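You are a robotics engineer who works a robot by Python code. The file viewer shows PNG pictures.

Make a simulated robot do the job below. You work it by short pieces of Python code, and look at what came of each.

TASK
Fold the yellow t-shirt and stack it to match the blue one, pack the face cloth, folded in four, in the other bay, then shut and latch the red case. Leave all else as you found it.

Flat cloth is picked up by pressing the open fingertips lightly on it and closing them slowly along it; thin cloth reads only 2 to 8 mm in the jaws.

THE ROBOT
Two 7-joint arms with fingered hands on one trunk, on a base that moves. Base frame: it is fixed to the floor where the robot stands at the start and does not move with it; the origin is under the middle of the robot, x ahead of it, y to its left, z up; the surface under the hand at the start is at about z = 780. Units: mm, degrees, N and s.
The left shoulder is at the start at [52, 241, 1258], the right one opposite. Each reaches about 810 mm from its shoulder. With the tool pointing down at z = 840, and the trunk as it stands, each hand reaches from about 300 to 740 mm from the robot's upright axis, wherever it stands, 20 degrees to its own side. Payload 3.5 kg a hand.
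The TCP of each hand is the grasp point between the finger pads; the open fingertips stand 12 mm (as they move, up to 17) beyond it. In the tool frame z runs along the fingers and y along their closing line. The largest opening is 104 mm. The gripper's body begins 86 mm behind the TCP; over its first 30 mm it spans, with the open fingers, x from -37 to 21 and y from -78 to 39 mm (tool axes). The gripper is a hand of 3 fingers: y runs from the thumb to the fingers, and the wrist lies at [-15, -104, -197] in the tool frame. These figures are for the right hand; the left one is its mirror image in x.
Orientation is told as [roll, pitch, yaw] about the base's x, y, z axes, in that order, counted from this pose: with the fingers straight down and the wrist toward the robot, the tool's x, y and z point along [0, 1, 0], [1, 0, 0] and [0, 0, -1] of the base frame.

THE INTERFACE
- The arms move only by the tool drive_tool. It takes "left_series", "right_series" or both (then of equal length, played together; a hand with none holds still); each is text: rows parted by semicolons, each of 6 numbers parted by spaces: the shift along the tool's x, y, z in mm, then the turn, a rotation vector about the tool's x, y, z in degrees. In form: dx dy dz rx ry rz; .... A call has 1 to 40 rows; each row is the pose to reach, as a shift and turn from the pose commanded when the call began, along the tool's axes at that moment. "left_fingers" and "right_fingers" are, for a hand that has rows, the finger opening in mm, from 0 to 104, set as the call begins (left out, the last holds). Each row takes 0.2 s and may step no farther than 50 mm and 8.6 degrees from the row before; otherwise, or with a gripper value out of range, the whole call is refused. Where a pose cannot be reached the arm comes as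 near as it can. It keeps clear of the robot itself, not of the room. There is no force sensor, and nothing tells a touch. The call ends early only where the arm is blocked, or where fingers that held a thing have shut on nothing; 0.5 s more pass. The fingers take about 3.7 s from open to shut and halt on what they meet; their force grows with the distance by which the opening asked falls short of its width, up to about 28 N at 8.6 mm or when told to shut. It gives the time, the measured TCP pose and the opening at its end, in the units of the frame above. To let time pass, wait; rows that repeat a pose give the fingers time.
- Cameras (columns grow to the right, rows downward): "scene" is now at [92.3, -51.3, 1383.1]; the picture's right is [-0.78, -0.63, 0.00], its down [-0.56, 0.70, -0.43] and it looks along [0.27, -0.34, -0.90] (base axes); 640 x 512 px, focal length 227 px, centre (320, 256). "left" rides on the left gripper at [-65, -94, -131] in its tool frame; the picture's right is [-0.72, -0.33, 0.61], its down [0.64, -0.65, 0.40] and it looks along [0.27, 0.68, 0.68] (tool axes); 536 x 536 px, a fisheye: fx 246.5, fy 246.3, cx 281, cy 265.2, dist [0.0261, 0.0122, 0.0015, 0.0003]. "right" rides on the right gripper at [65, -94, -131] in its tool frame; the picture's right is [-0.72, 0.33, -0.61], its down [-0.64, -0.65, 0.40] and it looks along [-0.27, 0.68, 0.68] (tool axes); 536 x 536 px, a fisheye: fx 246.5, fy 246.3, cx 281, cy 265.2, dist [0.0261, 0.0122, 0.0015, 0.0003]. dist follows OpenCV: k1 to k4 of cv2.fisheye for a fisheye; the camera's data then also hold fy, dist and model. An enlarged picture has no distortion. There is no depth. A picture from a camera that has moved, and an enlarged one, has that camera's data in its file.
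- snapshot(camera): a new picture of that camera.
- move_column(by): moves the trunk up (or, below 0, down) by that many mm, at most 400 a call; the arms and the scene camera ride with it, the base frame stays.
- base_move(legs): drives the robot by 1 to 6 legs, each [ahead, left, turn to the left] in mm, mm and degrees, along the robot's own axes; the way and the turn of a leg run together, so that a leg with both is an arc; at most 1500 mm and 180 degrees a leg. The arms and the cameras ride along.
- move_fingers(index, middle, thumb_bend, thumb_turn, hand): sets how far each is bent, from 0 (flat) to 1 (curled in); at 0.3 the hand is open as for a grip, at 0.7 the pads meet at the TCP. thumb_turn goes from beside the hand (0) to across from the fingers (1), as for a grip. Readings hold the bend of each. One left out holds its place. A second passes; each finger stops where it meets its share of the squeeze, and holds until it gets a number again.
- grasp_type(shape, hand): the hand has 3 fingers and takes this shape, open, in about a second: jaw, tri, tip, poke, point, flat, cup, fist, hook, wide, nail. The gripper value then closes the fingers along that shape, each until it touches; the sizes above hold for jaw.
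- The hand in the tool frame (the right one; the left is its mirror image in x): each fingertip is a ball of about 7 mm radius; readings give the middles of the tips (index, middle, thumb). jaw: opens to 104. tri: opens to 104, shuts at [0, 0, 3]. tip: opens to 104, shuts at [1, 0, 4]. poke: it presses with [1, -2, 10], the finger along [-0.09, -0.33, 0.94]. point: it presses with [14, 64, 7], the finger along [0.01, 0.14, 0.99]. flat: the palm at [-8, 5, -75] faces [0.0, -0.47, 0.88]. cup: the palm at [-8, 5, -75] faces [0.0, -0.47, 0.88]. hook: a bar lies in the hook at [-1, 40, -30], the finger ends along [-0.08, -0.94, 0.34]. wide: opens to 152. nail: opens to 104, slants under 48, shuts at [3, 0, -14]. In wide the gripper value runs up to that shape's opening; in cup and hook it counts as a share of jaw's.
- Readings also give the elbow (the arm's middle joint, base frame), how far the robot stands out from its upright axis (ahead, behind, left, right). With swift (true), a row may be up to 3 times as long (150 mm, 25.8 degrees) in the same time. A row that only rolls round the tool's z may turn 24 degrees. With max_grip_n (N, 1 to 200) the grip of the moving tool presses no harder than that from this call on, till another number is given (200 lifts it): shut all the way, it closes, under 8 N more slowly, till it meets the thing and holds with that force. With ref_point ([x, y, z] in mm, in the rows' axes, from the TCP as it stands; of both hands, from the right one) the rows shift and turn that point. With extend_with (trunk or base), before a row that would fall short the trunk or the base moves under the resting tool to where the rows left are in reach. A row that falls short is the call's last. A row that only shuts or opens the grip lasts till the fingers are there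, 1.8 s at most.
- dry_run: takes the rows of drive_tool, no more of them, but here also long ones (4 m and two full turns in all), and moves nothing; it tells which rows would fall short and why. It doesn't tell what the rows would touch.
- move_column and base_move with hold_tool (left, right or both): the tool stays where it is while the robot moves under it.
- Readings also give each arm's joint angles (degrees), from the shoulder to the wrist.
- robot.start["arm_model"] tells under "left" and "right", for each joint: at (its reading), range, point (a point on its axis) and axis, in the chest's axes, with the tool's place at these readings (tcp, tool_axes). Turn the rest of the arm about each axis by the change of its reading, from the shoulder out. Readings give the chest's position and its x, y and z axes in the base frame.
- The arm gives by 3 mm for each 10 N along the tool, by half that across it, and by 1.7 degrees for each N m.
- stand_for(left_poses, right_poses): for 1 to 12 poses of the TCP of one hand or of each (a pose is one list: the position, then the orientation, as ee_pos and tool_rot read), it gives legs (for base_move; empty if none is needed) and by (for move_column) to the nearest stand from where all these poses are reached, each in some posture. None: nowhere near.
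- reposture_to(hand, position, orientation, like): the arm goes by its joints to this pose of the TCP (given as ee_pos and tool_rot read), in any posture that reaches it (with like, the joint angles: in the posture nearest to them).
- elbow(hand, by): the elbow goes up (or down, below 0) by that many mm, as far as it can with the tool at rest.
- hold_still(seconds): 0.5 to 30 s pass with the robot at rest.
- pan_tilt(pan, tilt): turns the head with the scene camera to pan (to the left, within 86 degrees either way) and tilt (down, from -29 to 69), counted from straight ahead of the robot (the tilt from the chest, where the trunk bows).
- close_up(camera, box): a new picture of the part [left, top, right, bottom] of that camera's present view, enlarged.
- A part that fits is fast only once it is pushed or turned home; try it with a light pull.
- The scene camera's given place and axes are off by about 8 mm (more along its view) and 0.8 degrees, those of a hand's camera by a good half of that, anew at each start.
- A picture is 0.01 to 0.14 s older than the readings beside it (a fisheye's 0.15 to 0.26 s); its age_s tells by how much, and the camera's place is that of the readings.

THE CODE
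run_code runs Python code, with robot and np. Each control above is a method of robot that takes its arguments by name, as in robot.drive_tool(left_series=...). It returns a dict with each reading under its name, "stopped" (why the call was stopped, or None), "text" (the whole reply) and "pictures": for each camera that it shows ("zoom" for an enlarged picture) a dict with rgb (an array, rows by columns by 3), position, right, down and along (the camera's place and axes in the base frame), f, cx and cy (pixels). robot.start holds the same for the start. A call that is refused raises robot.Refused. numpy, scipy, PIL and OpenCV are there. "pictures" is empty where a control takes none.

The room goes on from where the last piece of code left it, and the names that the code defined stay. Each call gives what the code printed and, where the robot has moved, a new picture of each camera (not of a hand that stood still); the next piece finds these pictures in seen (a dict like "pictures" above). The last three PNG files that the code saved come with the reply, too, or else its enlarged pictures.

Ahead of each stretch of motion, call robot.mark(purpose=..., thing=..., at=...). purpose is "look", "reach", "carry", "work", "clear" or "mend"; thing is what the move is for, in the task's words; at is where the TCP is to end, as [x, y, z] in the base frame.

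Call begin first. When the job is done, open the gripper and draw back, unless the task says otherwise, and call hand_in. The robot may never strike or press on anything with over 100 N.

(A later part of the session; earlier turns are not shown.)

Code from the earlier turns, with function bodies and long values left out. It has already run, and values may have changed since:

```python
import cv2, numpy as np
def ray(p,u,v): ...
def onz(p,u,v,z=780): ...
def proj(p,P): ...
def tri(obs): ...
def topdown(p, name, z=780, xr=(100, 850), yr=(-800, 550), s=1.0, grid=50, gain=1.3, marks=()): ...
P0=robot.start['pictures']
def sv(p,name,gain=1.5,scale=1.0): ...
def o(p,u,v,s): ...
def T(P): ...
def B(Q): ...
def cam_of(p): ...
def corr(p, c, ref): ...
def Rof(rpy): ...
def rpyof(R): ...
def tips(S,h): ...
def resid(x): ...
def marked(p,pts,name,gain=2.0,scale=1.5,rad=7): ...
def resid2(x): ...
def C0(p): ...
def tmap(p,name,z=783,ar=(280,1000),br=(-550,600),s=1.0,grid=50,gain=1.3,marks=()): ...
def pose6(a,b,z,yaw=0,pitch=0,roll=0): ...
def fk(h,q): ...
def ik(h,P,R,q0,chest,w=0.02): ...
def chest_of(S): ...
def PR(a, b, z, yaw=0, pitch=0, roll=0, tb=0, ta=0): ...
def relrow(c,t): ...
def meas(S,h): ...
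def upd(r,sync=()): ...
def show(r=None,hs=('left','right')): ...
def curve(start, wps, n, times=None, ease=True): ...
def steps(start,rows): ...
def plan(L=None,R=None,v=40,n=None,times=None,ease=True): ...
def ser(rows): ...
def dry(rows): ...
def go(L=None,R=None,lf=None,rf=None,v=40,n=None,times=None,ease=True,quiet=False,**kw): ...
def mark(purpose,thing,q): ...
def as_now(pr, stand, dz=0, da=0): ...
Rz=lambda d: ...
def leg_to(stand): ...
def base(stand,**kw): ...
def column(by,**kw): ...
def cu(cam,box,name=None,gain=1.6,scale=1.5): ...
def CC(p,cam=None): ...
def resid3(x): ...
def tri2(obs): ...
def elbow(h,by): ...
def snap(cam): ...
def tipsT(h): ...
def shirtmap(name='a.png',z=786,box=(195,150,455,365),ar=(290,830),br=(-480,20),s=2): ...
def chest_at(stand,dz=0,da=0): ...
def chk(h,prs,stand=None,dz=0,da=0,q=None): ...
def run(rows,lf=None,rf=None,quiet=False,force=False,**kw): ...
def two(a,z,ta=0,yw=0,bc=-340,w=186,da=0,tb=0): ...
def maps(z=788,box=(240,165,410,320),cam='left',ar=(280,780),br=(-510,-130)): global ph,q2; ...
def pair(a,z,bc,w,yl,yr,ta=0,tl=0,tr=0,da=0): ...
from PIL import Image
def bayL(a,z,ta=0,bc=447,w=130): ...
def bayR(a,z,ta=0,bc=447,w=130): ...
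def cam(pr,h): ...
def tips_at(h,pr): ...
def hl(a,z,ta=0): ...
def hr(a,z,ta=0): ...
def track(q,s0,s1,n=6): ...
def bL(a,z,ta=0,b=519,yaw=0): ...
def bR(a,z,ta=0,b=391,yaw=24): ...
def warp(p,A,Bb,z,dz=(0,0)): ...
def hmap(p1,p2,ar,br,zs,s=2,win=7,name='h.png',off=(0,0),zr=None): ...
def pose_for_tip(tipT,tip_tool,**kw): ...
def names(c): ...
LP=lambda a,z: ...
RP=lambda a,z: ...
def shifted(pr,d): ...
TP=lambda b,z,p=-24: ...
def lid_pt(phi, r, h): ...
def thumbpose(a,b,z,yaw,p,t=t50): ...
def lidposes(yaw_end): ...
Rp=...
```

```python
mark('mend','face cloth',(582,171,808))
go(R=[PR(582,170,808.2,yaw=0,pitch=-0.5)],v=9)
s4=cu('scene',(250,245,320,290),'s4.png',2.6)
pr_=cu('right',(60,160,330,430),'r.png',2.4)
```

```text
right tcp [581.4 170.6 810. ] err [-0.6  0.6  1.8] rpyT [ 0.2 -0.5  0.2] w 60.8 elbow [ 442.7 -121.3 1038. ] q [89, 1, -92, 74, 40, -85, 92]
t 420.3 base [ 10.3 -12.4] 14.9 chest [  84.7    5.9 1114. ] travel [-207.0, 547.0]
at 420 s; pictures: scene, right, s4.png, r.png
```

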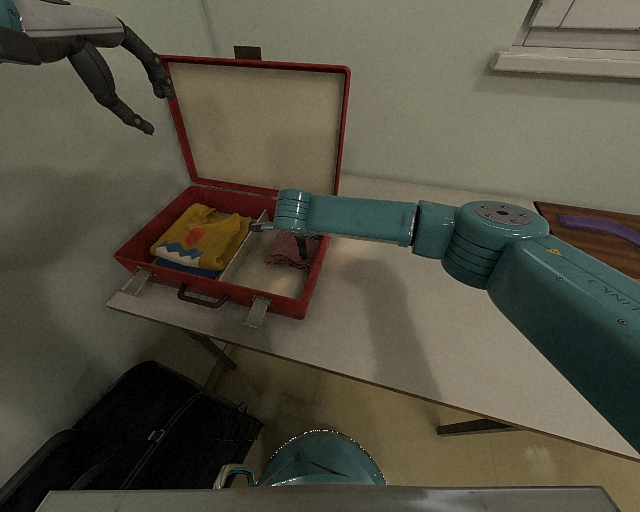

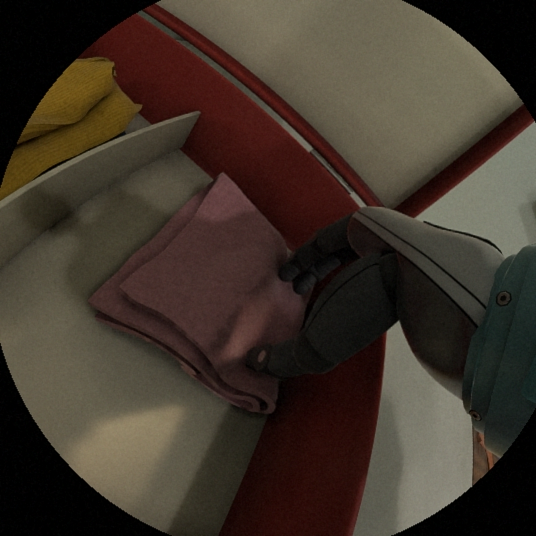

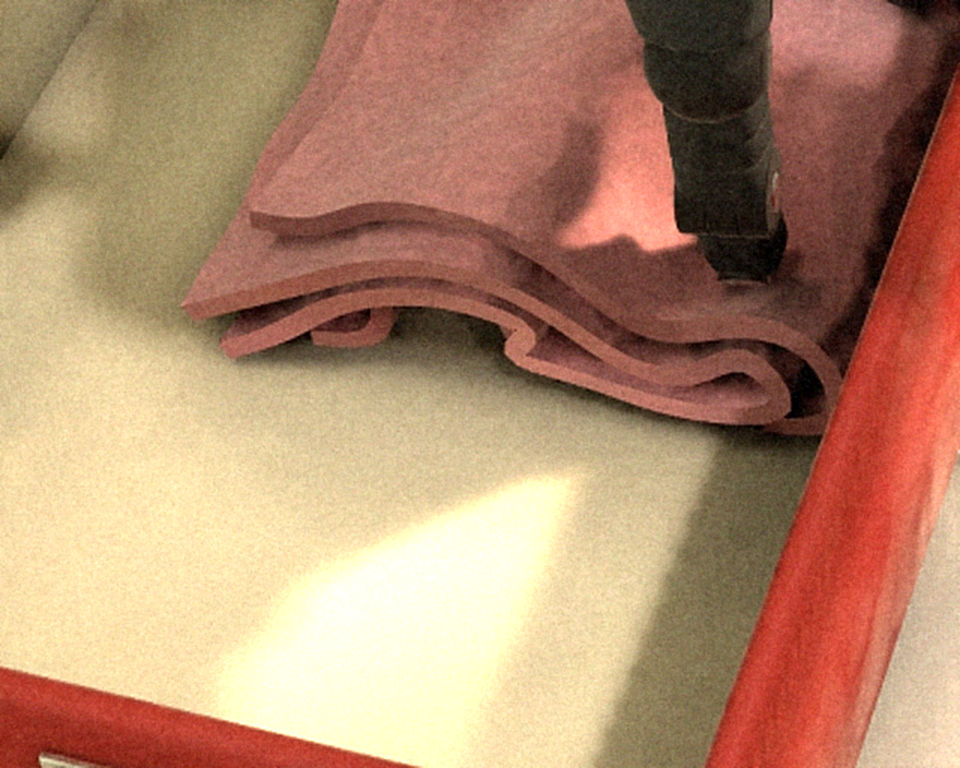

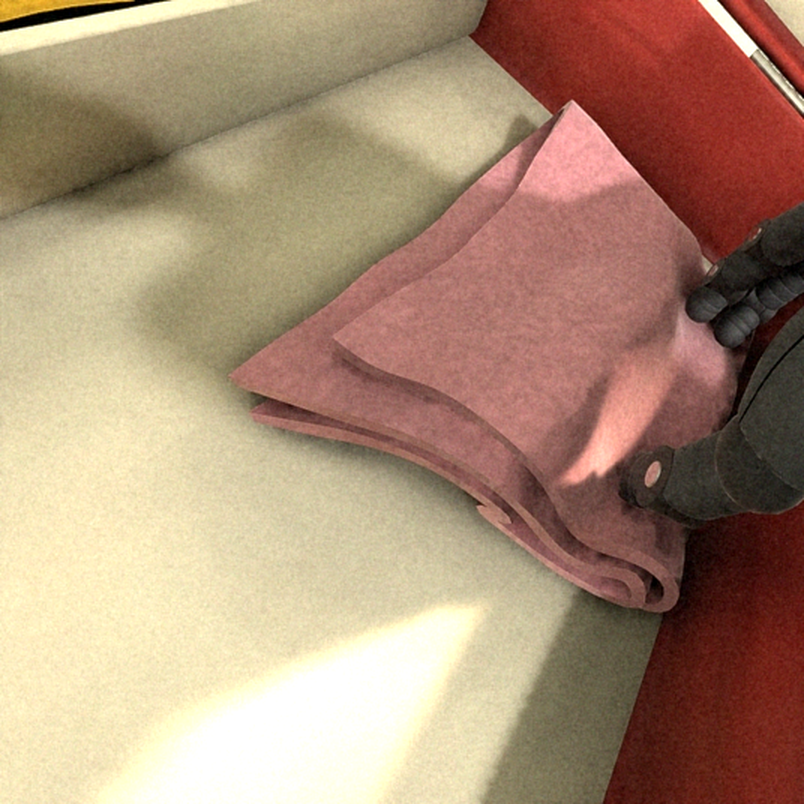

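```python
c_top=tri2([o(s4,252,213,1.5),o(pr_,334,342,1.5)]);c2=tri2([o(s4,183,305,1.5),o(pr_,229,378,1.5)]);c3=tri2([o(s4,222,347,1.5),o(pr_,251,410,1.5)])
print(c_top,c2,c3)
for z in (788,791): print(T(onz(s4,313/1.5,336/1.5,z)),T(onz(s4,222/1.5,347/1.5,z)))
print('kink',tri2([o(s4,507,345,1.5),o(pr_,478,508,1.5)]))
print('arch top',tri2([o(s4,400,205,1.5),o(pr_,430,392,1.5)]))
tmap(pr_,'b.png',z=803,ar=(480,680),br=(120,320),s=4,grid=10,gain=2.4)
```

```text
(array([525.6, 259.6, 807.2]), array([2.1, 2.1])) (array([512.3, 271.1, 791.1]), array([1.7, 1.7])) (array([510.6, 264.2, 782.6]), array([1.7, 1.7]))
[517.2 248.5 788. ] [510.3 264.1 788. ]
[515.2 247.2 791. ] [508.3 262.7 791. ]
kink (array([514.9, 206.7, 798.4]), array([1.5, 1.5]))
arch top (array([529. , 233.6, 811.9]), array([0.9, 0.9]))
at 420 s; pictures: b.png
```

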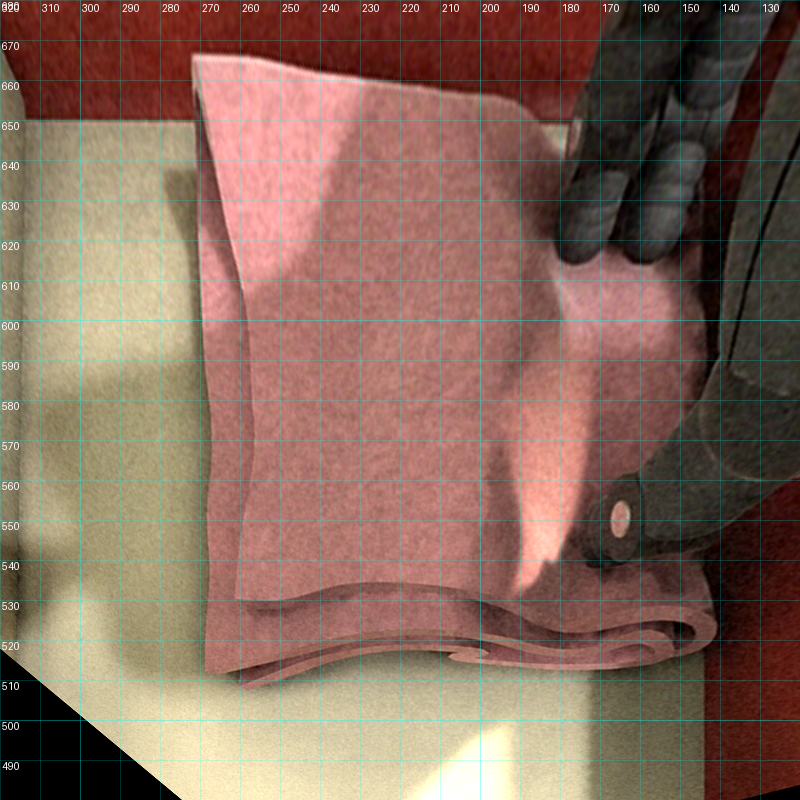

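```python
mark('reach','red case lid',(752,347,1185))
Rp=[PR(580,178,860,yaw=3,pitch=-3),PR(555,160,925,yaw=15,pitch=-10),PR(480,40,935,yaw=35,pitch=-22)]
Lp=[PR(560,357,1165,pitch=-25),PR(650,351,1190,pitch=-25),PR(752,347,1188,pitch=-25)]
chk('left',Lp+[PR(754,347,1147,pitch=-25)]);chk('right',Rp)
go(L=Lp,R=Rp,lf=44,rf=44,v=28)
print(tipsT('left'))
pl=cu('left',(170,200,400,430),'l.png',1.8)
ps=cu('scene',(190,0,310,96),'s.png',1.8)
s4=cu('scene',(130,185,340,325),'s4.png',2.0)
```

```text
left err 0.0 q [90, 37, -32, 102, 52, -89, 26] elbow [ 237.9  472.5 1081.7] wrist [ 382.   372.1 1299.7] cam [ 419.4  292.  1244. ]
   left err 0.0 q [100, 25, -37, 75, 47, -80, 16] elbow [ 286.3  421.7 1122.7] wrist [ 472.   366.1 1324.7] cam [ 509.4  286.  1269. ]
   left err 1.8 q [119, 1, -40, 12, 51, -54, -9] elbow [ 317.5  305.7 1218.6] wrist [ 572.   361.5 1321.1] cam [ 611.4  282.  1267. ]
   left err 0.0 q [108, 8, -42, 32, 48, -57, 0] elbow [ 323.3  341.7 1163.2] wrist [ 576.   362.2 1281.7] cam [ 613.4  282.  1226. ]
   right err 0.0 q [93, 1, -90, 78, 41, -88, 90] elbow [ 448.  -122.1 1063.6] wrist [ 466.4  157.  1051.5] cam [476.  237.6 985.9]
   right err 0.0 q [99, 10, -88, 99, 40, -90, 88] elbow [ 463.2 -167.4 1094.1] wrist [ 426.5  110.  1101.1] cam [ 426.8  192.9 1037.7]
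   right err 7.8 q [100, 41, -95, 141, 26, -80, 87] elbow [ 449.  -327.8 1098. ] wrist [ 356.2  -64.2 1081.6] cam [ 331.1   15.1 1021.2]
left tcp [ 750.6  346.6 1187.6] err [-1.4 -0.4 -0.4] rpyT [  0.  -25.1   0.2] w 44.5 elbow [ 318.2  306.  1219. ] q [121, 3, -59, 12, 69, -53, -7]
right tcp [480.3  38.9 935.3] err [ 0.3 -1.1  0.3] rpyT [  0.1 -22.   34.8] w 44.9 elbow [ 446.9 -332.8 1088. ] q [98, 42, -93, 143, 24, -82, 87]
t 424.9 base [ 10.3 -12.4] 14.9 chest [  85.5    5.9 1113. ] travel [-207.0, 547.0]
[[ 779.8  341.1 1197. ]
 [ 777.8  357.5 1196.7]
 [ 725.8  345.7 1172.7]]
at 425 s; pictures: scene, right, left, l.png, s.png, s4.png
```

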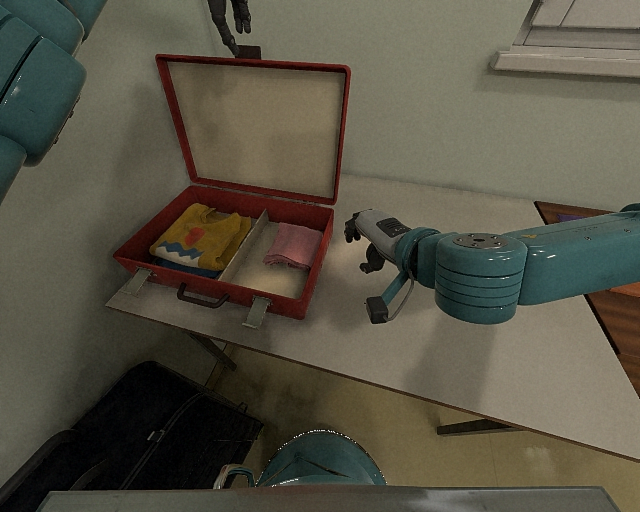

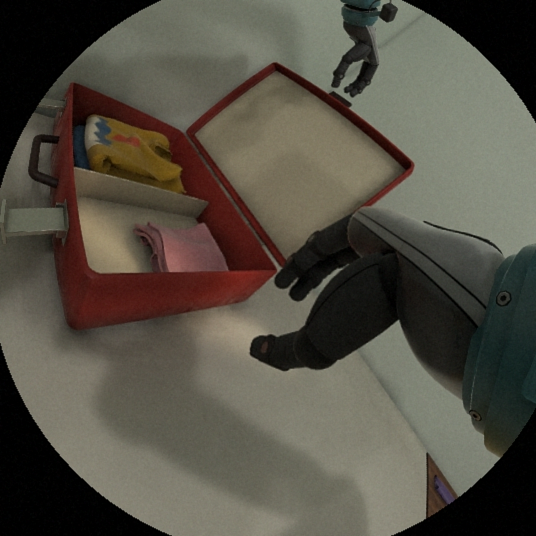

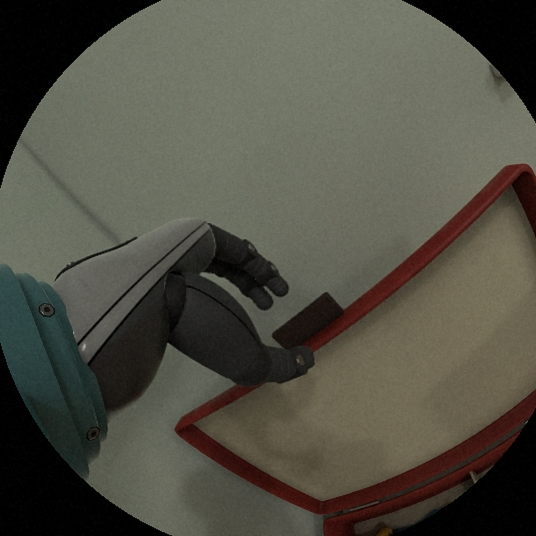

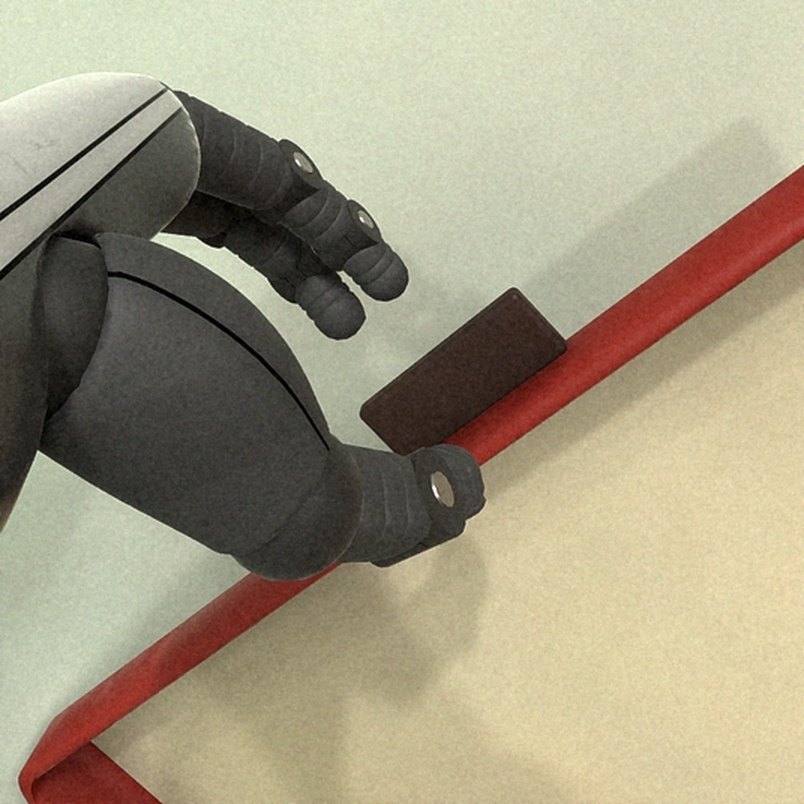

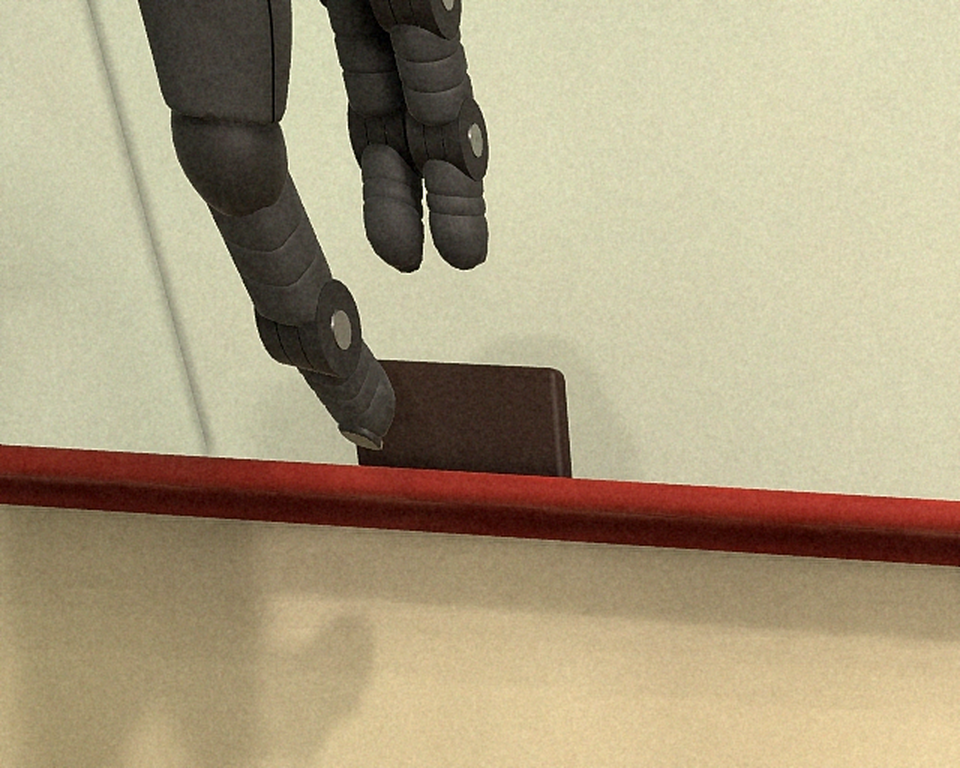

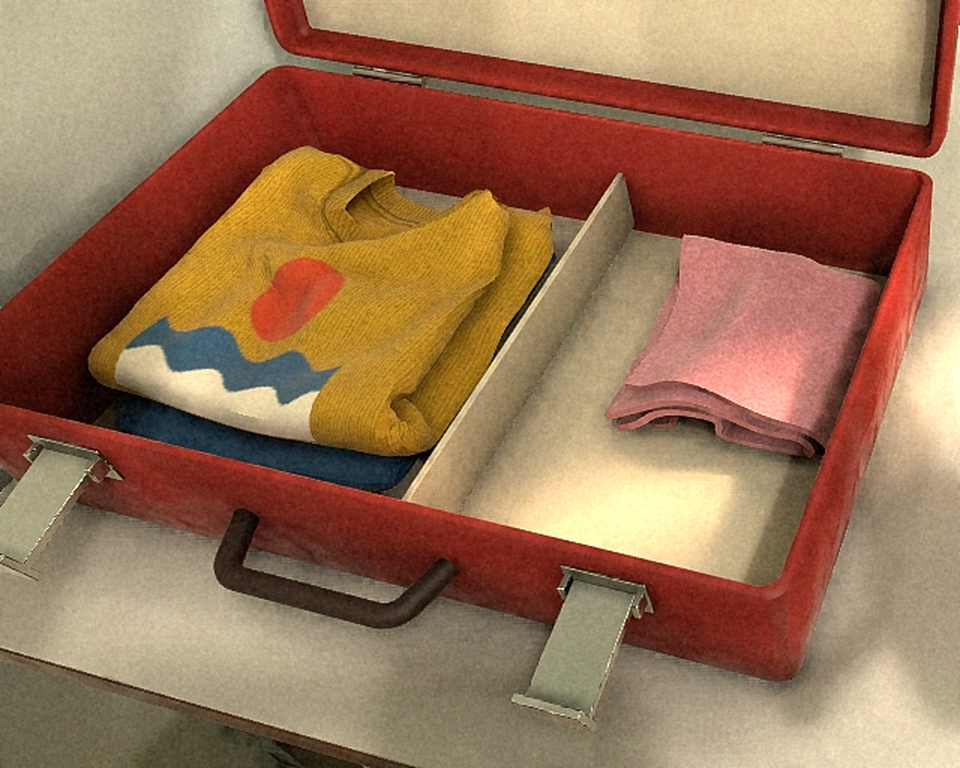

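```python
r5=cu('right',(310,50,390,130),'r.png',1.8)
print('tab R',tri2([o(pl,513,290,1.5),o(ps,555,369,1.5)]))
t44=[0,-29,3.3]; f44=[0,29,4]
def lp(phi,r,h,p,yaw=0,tip=t44,b=347):
    q=lid_pt(phi,r,h); return pose_for_tip((q[0],b,q[1]),tip,yaw=yaw,pitch=p)
arc=[lp(103.5,305,31,-25,tip=f44),lp(92,305,28,-25,tip=f44),lp(80,305,28,-25,tip=f44),lp(68,305,28,-25,tip=f44),lp(55,304,-10,-27),lp(40,304,-4,-31,3),lp(25,305,0,-35,8),lp(12,306,2,-38,12),lp(0,306,2,-40,15)]
for a_ in arc: print(np.round(T(a_[0])))
chk('left',arc,q=np.array([108,8,-42,32,48,-57,0.]))
```

```text
tab R (array([ 772.1,  318.2, 1171.8]), array([2., 2.]))
[ 753.  347. 1146.]
[ 691.  347. 1160.]
[ 627.  347. 1162.]
[ 564.  347. 1150.]
[ 522.  347. 1124.]
[ 468.  348. 1075.]
[ 425.  350. 1013.]
[401. 351. 951.]
[393. 352. 888.]
   left err 0.0 q [108, 9, -42, 33, 48, -58, 1] elbow [ 323.4  344.9 1159.6] wrist [ 575.4  362.2 1280.4] cam [ 612.8  282.  1224.7]
   left err 0.0 q [100, 21, -41, 65, 46, -71, 14] elbow [ 298.3  405.5 1120.2] wrist [ 512.7  362.2 1294.9] cam [ 550.1  282.  1239.2]
   left err 0.0 q [95, 30, -39, 86, 48, -80, 22] elbow [ 269.   444.3 1097.9] wrist [ 448.7  362.1 1296.3] cam [ 486.1  282.  1240.6]
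   left err 0.0 q [90, 39, -35, 104, 51, -86, 29] elbow [ 234.6  475.7 1077.9] wrist [ 385.8  362.1 1284.3] cam [ 423.2  282.  1228.6]
   left err 0.0 q [82, 46, -31, 118, 52, -85, 34] elbow [ 197.2  498.  1053.5] wrist [ 339.2  362.1 1252.8] cam [ 378.6  282.  1198.4]
   left err 0.0 q [65, 57, -25, 136, 46, -80, 44] elbow [ 127.7  521.1 1022.5] wrist [ 276.1  353.3 1190.5] cam [ 323.2  275.6 1139. ]
   left err 33.8 q [75, 78, -54, 141, 37, -59, 64] elbow [  47.1  545.3 1084.6] wrist [ 257.2  366.8 1132.8] cam [ 283.6  264.5 1066.6]
   left err 54.4 q [83, 85, -90, 141, -5, -45, 93] elbow [  13.8  544.5 1091.1] wrist [ 233.5  382.  1030.3] cam [263.6 255.6 996.4]
   left err 32.4 q [76, 75, -109, 141, -38, -71, 110] elbow [  55.7  541.  1053.6] wrist [201.  331.3 938.4] cam [259.3 249.  928.1]
at 425 s; pictures: r.png
```

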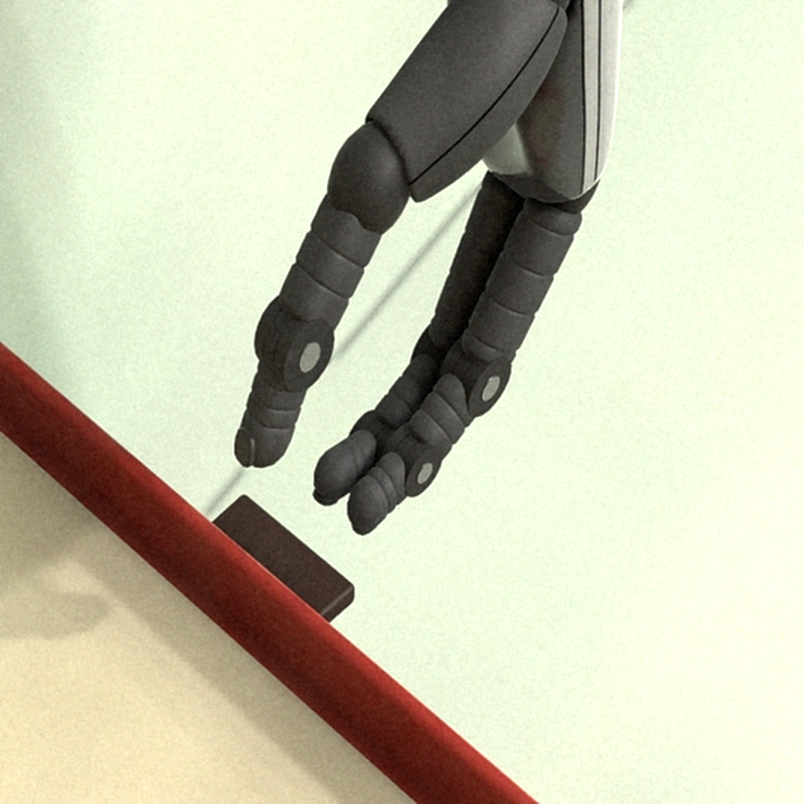

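```python
mark('look','floor behind the robot',(751,347,1188))
robot.pan_tilt(pan=86,tilt=52)
ps=snap('scene')
Image.fromarray(np.clip(ps['rgb']*1.7,0,255).astype(np.uint8)).resize((1280,1024)).save('s.png')
tmap(ps,'a.png',z=0,ar=(-1200,400),br=(-600,700),s=0.6,grid=100,gain=2.2)
```

```text
at 427 s; pictures: scene, s.png, a.png
```

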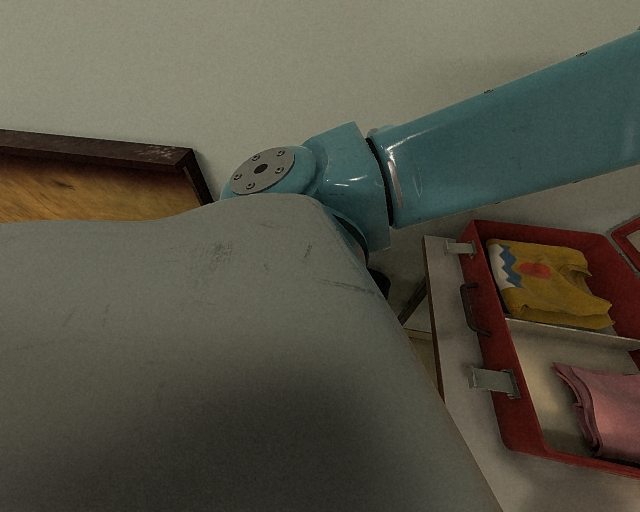

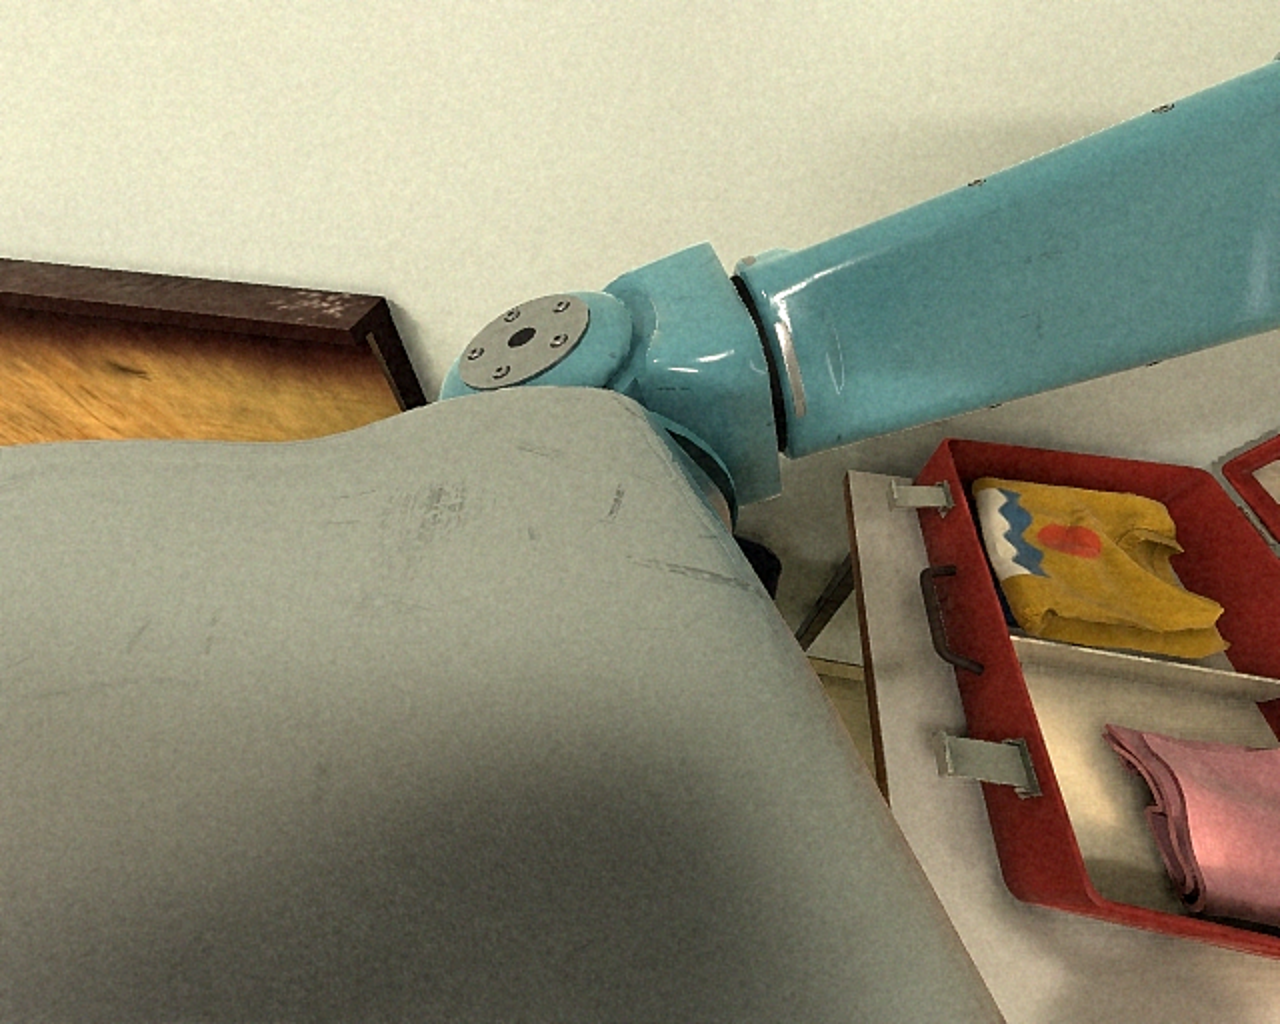

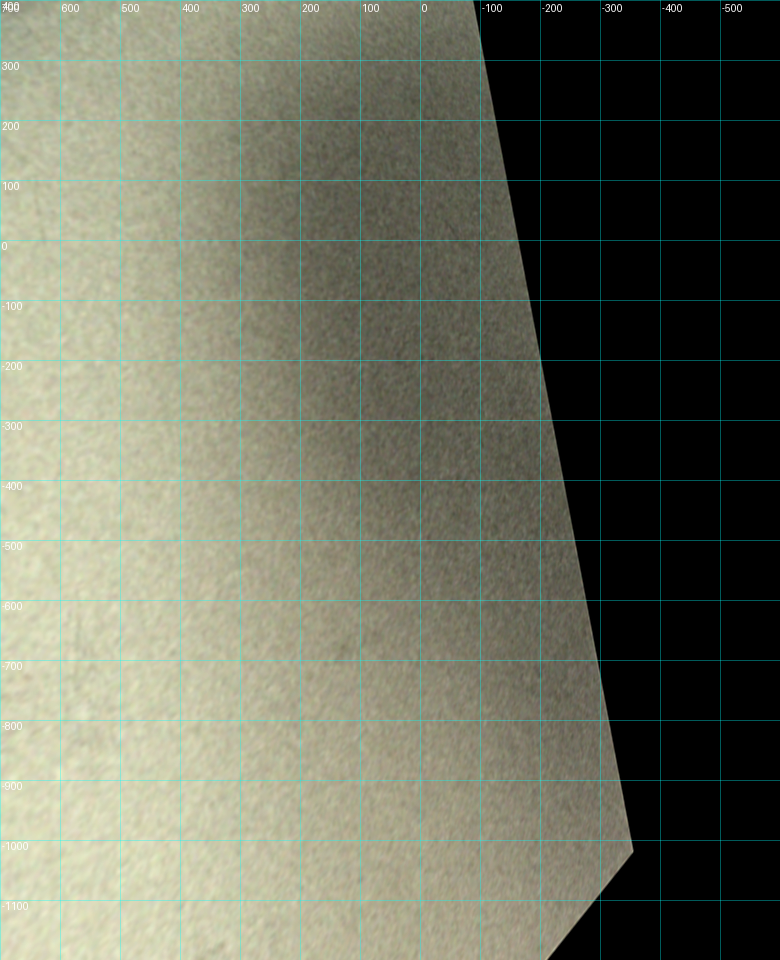

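```python
def onb(p,u,v,b):
    P1=T(onz(p,u,v,0)); P0_=T(np.array(CC(p)['position'])) if isinstance(CC(p),dict) else None
    t=(b-P0_[1])/(P1[1]-P0_[1]); return np.round(P0_+t*(P1-P0_))
print(T(np.array(ps['position'])))
print(onb(ps,192,149,588),onb(ps,0,130,588),onb(ps,213,201,588),[onb(ps,175,166,b) for b in (560,540,520)])
s5=cu('scene',(0,110,240,240),'s.png',2.2)
pr_=snap('right');pl=snap('left')
for nm,p in (('r',pr_),('l',pl)): print(nm,T(np.array(p['position'])),np.round(T(np.array(p['along']))-T(np.zeros(3)),2))
print([k for k in ('P0','ph','q2') ], list(P0.keys()), list(ph.keys())[:8])
```

```text
[  99.2   92.7 1252.2]
[-325.  588.  963.] [-918.  588.  959.] [-332.  588.  798.] [array([-374.,  560.,  927.]), array([-354.,  540.,  941.]), array([-334.,  520.,  955.])]
r [ 331.1   13.4 1018.9] [ 0.9  0.3 -0.4]
l [ 616.1  277.7 1271.3] [ 0.9  0.3 -0.3]
['P0', 'ph', 'q2'] ['scene', 'right', 'left'] ['position', 'right', 'down', 'along', 'f', 'cx', 'cy', 'fy']
at 427 s; pictures: s.png
```

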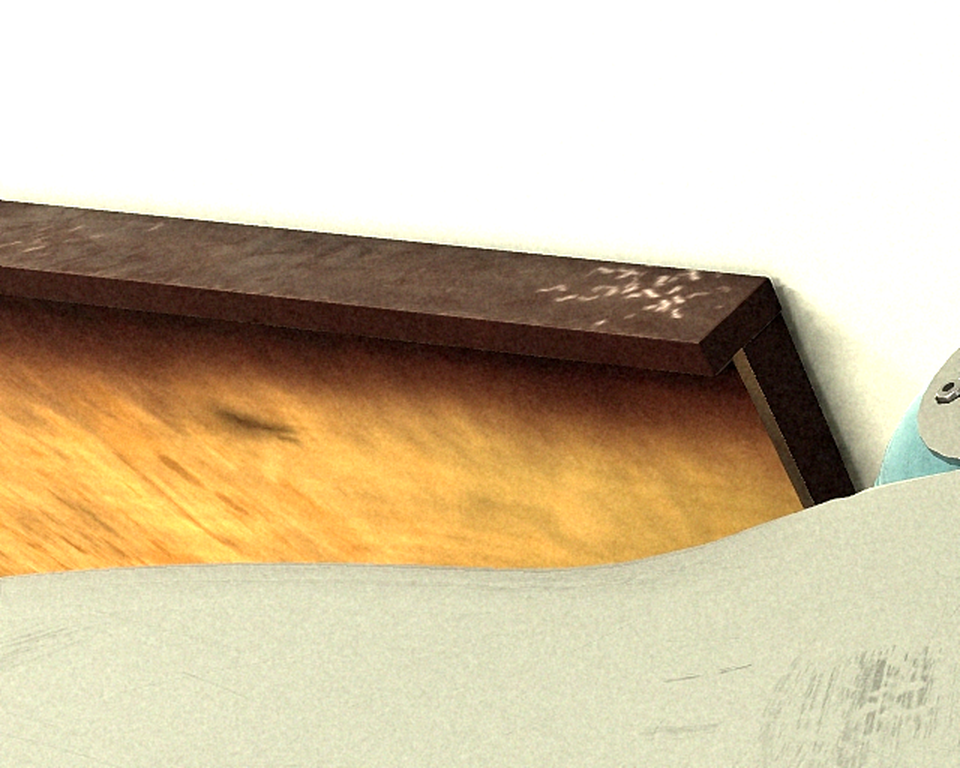

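```python
st=(10.3,-12.4,14.9)
for dz,da in [(200,-57),(270,-70)]:
    print('== dz',dz)
    q=chk('left',arc[3:],stand=st,dz=dz,da=da,q=np.array([70,35,-35,100,40,-70,29.]))
    print('latch L');chk('left',[thumbpose(325,489,815,25,-42,t44),thumbpose(368,489,880,25,-42,t44)],stand=st,dz=dz,da=da,q=q)
    print('latch R');chk('right',[PR(440,60,900,yaw=38,pitch=-30),thumbpose(325,208,815,45,-42,t44),thumbpose(368,208,880,45,-42,t44)],stand=st,dz=dz,da=da,q=np.array([60,20,-90,110,10,-70,87.]))
```

```text
== dz 200
   left err 0.0 q [63, 37, -37, 99, 35, -60, 25] elbow [ 145.2  445.8 1168.2] wrist [ 385.8  362.2 1284.3] cam [ 423.2  282.  1228.6]
   left err 0.0 q [53, 43, -34, 110, 31, -57, 30] elbow [  98.7  460.8 1149. ] wrist [ 339.2  362.1 1252.8] cam [ 378.6  282.  1198.4]
   left err 0.0 q [33, 47, -27, 121, 16, -51, 39] elbow [  27.8  459.1 1116.1] wrist [ 276.1  353.3 1190.4] cam [ 323.2  275.6 1139. ]
   left err 0.0 q [12, 41, -19, 123, -4, -42, 44] elbow [ -38.3  418.5 1074. ] wrist [ 226.4  337.4 1115. ] cam [ 283.6  264.5 1066.6]
   left err 0.0 q [0, 29, -14, 117, -21, -29, 47] elbow [ -79.1  354.8 1041.4] wrist [ 199.1  323.8 1042.2] cam [263.6 255.6 996.4]
   left err 0.0 q [-4, 13, -6, 104, -33, -13, 45] elbow [ -84.1  279.2 1018.7] wrist [189.8 313.3 972.2] cam [259.3 249.  928.1]
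latch L
   left err 0.0 q [-2, 12, 14, 85, -30, 7, 44] elbow [ -74.5  285.  1017.5] wrist [146.2 422.3 913.6] cam [227.2 371.7 871.3]
   left err 0.0 q [1, 20, 6, 96, -23, -9, 45] elbow [ -68.8  325.2 1027.1] wrist [189.2 422.3 978.6] cam [270.2 371.7 936.3]
latch R
   right err 0.0 q [56, 34, -97, 109, -31, -58, 94] elbow [ 323.1 -330.5 1113.7] wrist [ 300.3  -68.2 1018.6] cam [284.2  20.8 966.4]
   right err 0.0 q [45, 1, -106, 72, -56, -60, 112] elbow [ 258.  -174.2 1051. ] wrist [201.1  62.9 913.6] cam [181.3 156.3 871.3]
   right err 0.0 q [54, 7, -102, 86, -46, -60, 102] elbow [ 301.4 -192.8 1076.9] wrist [244.1  62.9 978.5] cam [224.3 156.3 936.3]
== dz 270
   left err 0.0 q [57, 35, -39, 92, 31, -50, 24] elbow [ 123.9  430.4 1212.8] wrist [ 385.8  362.2 1284.3] cam [ 423.2  282.  1228.6]
   left err 0.0 q [47, 40, -36, 102, 26, -47, 29] elbow [  77.6  441.7 1193.1] wrist [ 339.2  362.2 1252.8] cam [ 378.6  282.  1198.4]
   left err 0.0 q [27, 41, -27, 111, 10, -40, 36] elbow [   8.5  427.7 1155.8] wrist [ 276.1  353.3 1190.4] cam [ 323.2  275.6 1139. ]
   left err 0.0 q [9, 31, -17, 110, -8, -29, 38] elbow [ -51.6  370.3 1114. ] wrist [ 226.4  337.4 1114.9] cam [ 283.6  264.5 1066.6]
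   left err 0.0 q [1, 17, -8, 100, -20, -14, 36] elbow [ -75.6  296.8 1088.6] wrist [ 199.1  323.8 1042.2] cam [263.6 255.6 996.4]
   left err 0.0 q [1, 3, 2, 85, -25, 4, 28] elbow [ -57.8  236.3 1077.7] wrist [189.8 313.3 972.2] cam [259.3 249.  928.1]
latch L
   left err 0.0 q [9, 10, 16, 59, -19, 23, 27] elbow [ -29.8  283.9 1081.5] wrist [146.2 422.3 913.6] cam [227.2 371.7 871.3]
   left err 0.0 q [8, 12, 10, 75, -17, 6, 30] elbow [ -36.1  293.8 1083.8] wrist [189.2 422.3 978.6] cam [270.2 371.7 936.3]
latch R
   right err 0.0 q [54, 28, -101, 91, -40, -51, 107] elbow [ 302.6 -306.8 1165. ] wrist [ 300.3  -68.1 1018.6] cam [284.2  20.8 966.4]
   right err 0.0 q [42, -10, -113, 41, -64, -56, 135] elbow [ 206.9 -127.3 1118.9] wrist [201.1  62.9 913.6] cam [181.3 156.3 871.3]
   right err 0.0 q [52, 0, -109, 64, -53, -56, 120] elbow [ 269.7 -164.1 1140.2] wrist [244.1  62.9 978.5] cam [224.3 156.3 936.3]
at 427 s; pictures: none, as the robot has not moved
```

```python
robot.pan_tilt(pan=12,tilt=45)
mark('work','red case lid',(564,347,1150))
go(L=[PR(755,347,1170,pitch=-25),PR(756,347,1149,pitch=-25)],n=4)
print(tipsT('left'))
H=np.array([682.,867.])
arc1=[lp(98,304,28,-25,tip=f44),lp(90,304,28,-25,tip=f44),lp(80,304,28,-25,tip=f44),lp(68,304,28,-25,tip=f44)]
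go(L=arc1,v=16)
print(tipsT('left'))
pl=cu('left',(170,200,400,430),'l.png',1.8)
```

```text
left tcp [ 756.   346.5 1149.4] err [ 0.  -0.5  0.4] rpyT [  0.  -25.1   0.2] w 44.5 elbow [ 316.8  349.4 1184. ] q [114, 11, -67, 30, 70, -51, 4]
t 430.0 base [ 10.3 -12.4] 14.9 chest [  85.3    5.9 1113.7] travel [-207.0, 547.0]
[[ 785.2  341.  1158.8]
 [ 783.3  357.4 1158.5]
 [ 731.3  345.5 1134.5]]
left tcp [ 565.9  346.4 1151.3] err [-0.2 -0.6  0.6] rpyT [  0.  -25.    0.2] w 44.2 elbow [ 189.5  504.6 1150. ] q [110, 50, -66, 103, 63, -69, 40]
t 434.3 base [ 10.3 -12.4] 14.9 chest [  85.4    6.1 1113.2] travel [-207.0, 547.0]
[[ 593.5  339.9 1160.4]
 [ 593.8  357.4 1159.9]
 [ 540.3  346.5 1135.5]]
at 434 s; pictures: scene, left, l.png
```

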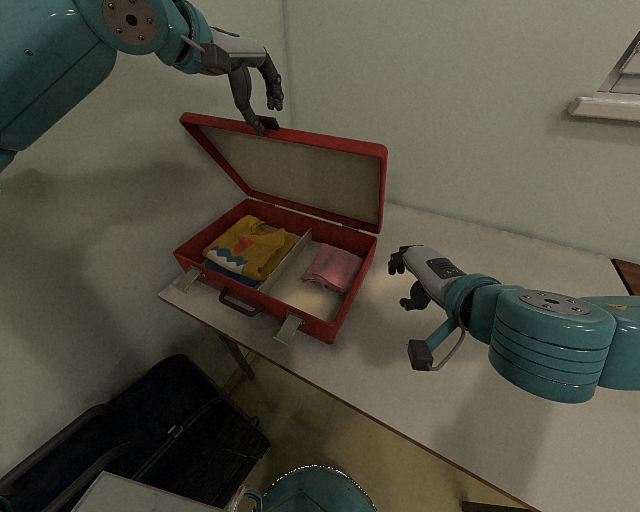

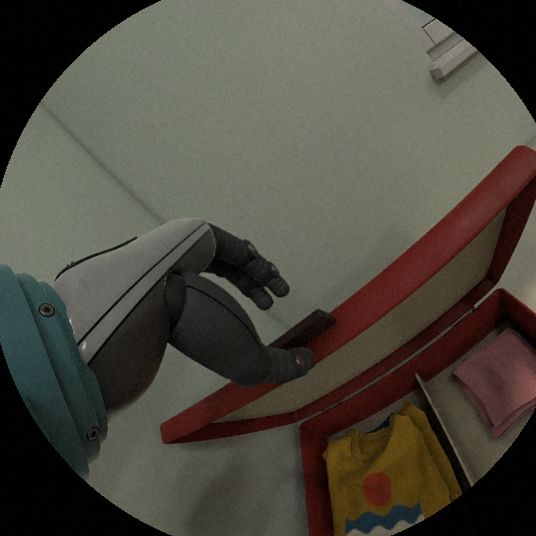

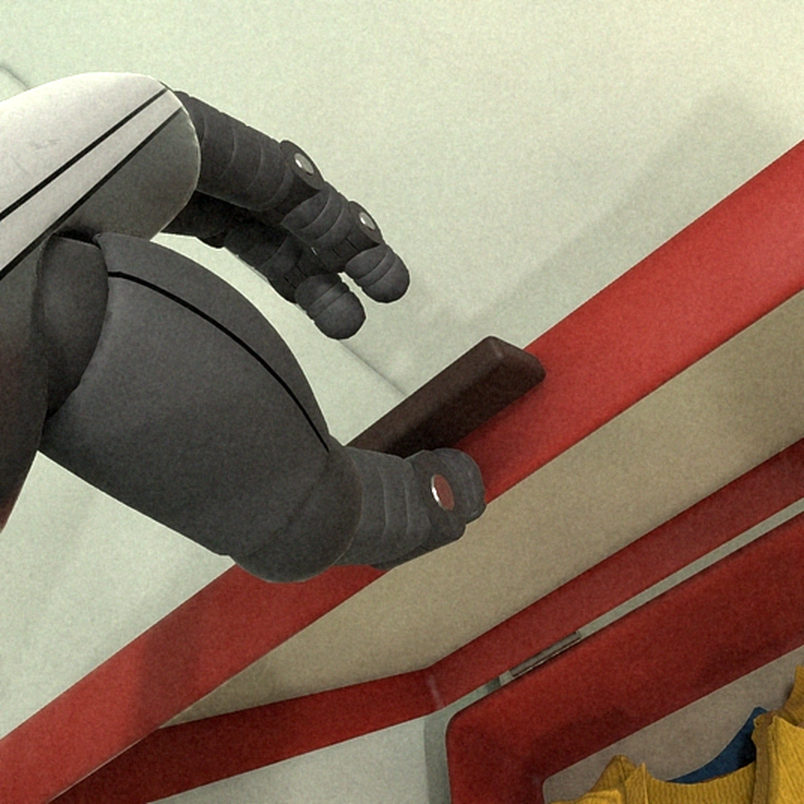

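```python
elbow('left',-85)
column(170,hold_tool='left')
print(tipsT('left'))
pl=cu('left',(170,200,400,430),'l.png',1.8)
ps=cu('scene',(200,130,330,234),'s.png',1.8)
```

```text
left tcp [ 565.6  345.9 1151.2] err [-0.5 -1.1  0.5] rpyT [ -0.2 -25.    0.2] w 44.2 elbow [ 249.4  460.8 1064. ] q [87, 34, -29, 103, 48, -90, 26]
t 435.6 base [ 10.3 -12.4] 14.9 chest [  85.4    6.  1112.9] travel [-207.0, 547.0]
left tcp [ 565.3  345.7 1151. ] err [0. 0. 0.] rpyT [ -0.1 -24.9   0.2] w 44.1 elbow [ 160.   445.8 1148. ] q [57, 36, -34, 101, 36, -66, 25]
right tcp [ 479.6   38.5 1104.9] err [0. 0. 0.] rpyT [  0.1 -22.   34.8] w 44.9 elbow [ 366.8 -326.3 1135. ] q [57, 35, -58, 133, 21, -84, 55]
t 438.8 base [ 10.3 -12.4] 14.9 chest [  36.2   -7.2 1283.3] travel [-377.0, 377.0]
chest axes [[0.9969, -0.0277, -0.0733], [0.0278, 0.9996, 0.0002], [0.0733, -0.0022, 0.9973]]
[[ 592.9  339.2 1160.1]
 [ 593.2  356.7 1159.5]
 [ 539.8  345.7 1136.2]]
at 439 s; pictures: scene, right, l.png, s.png
```

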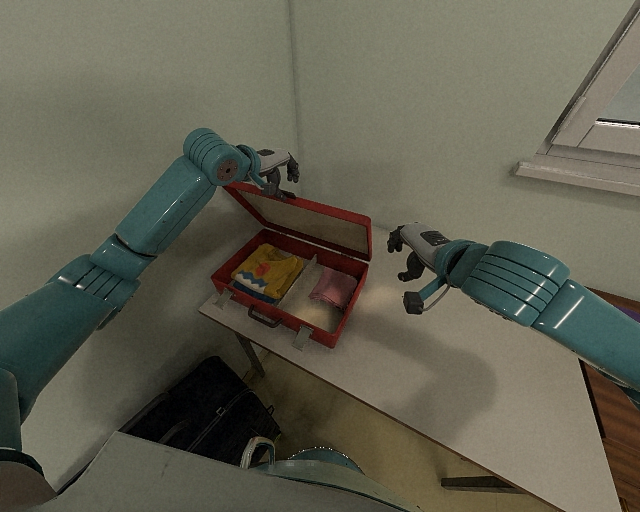

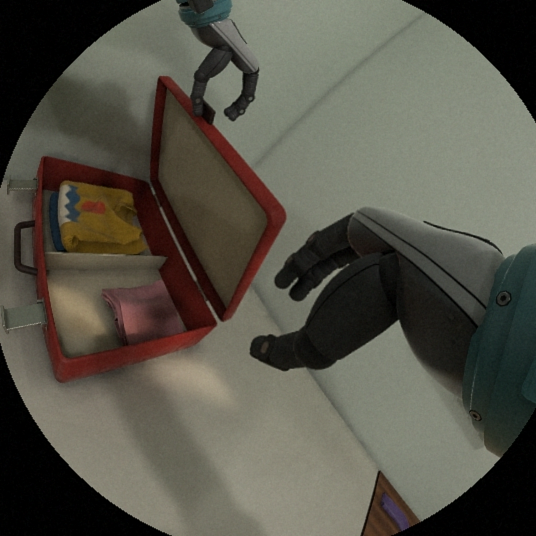

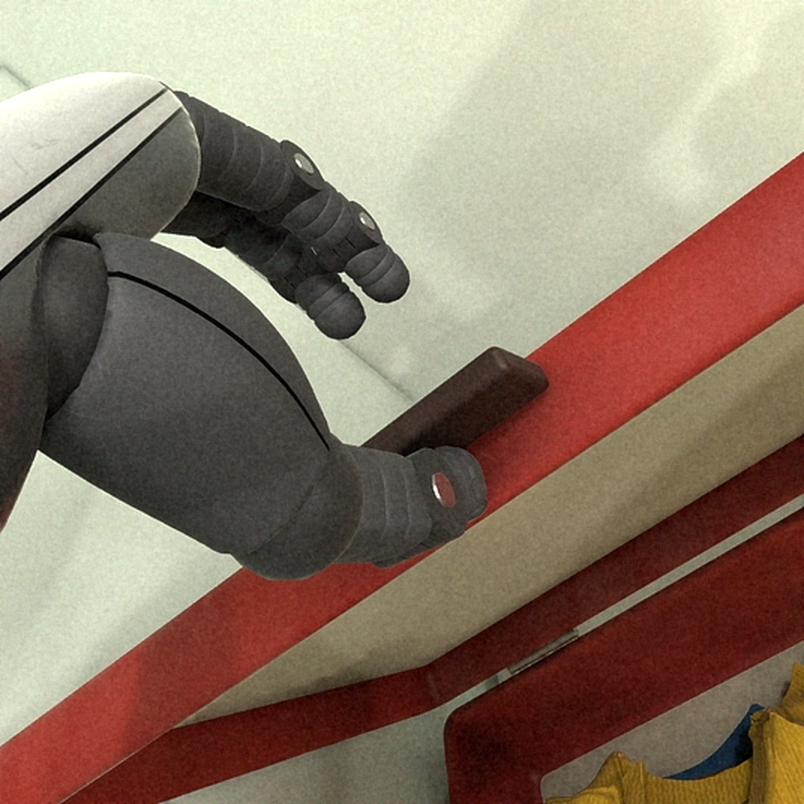

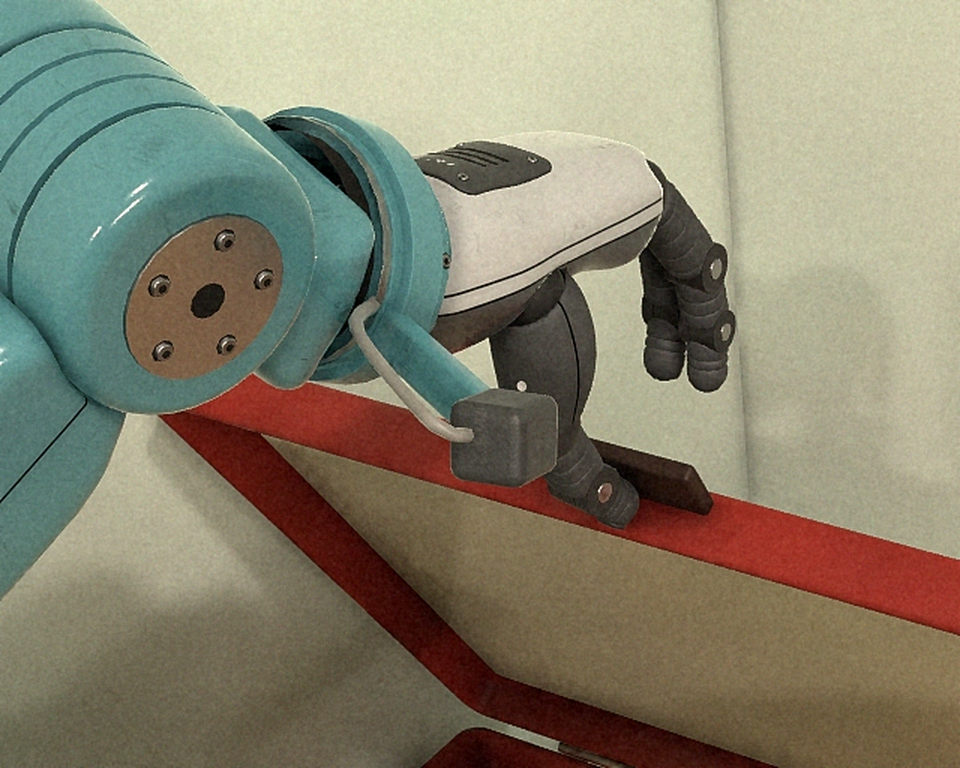

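```python
r5=cu('right',(170,70,250,150),'r.png',2.0)
r6=cu('right',(190,190,300,330),'r2.png',2.0)
```

```text
at 439 s; pictures: r.png, r2.png
```

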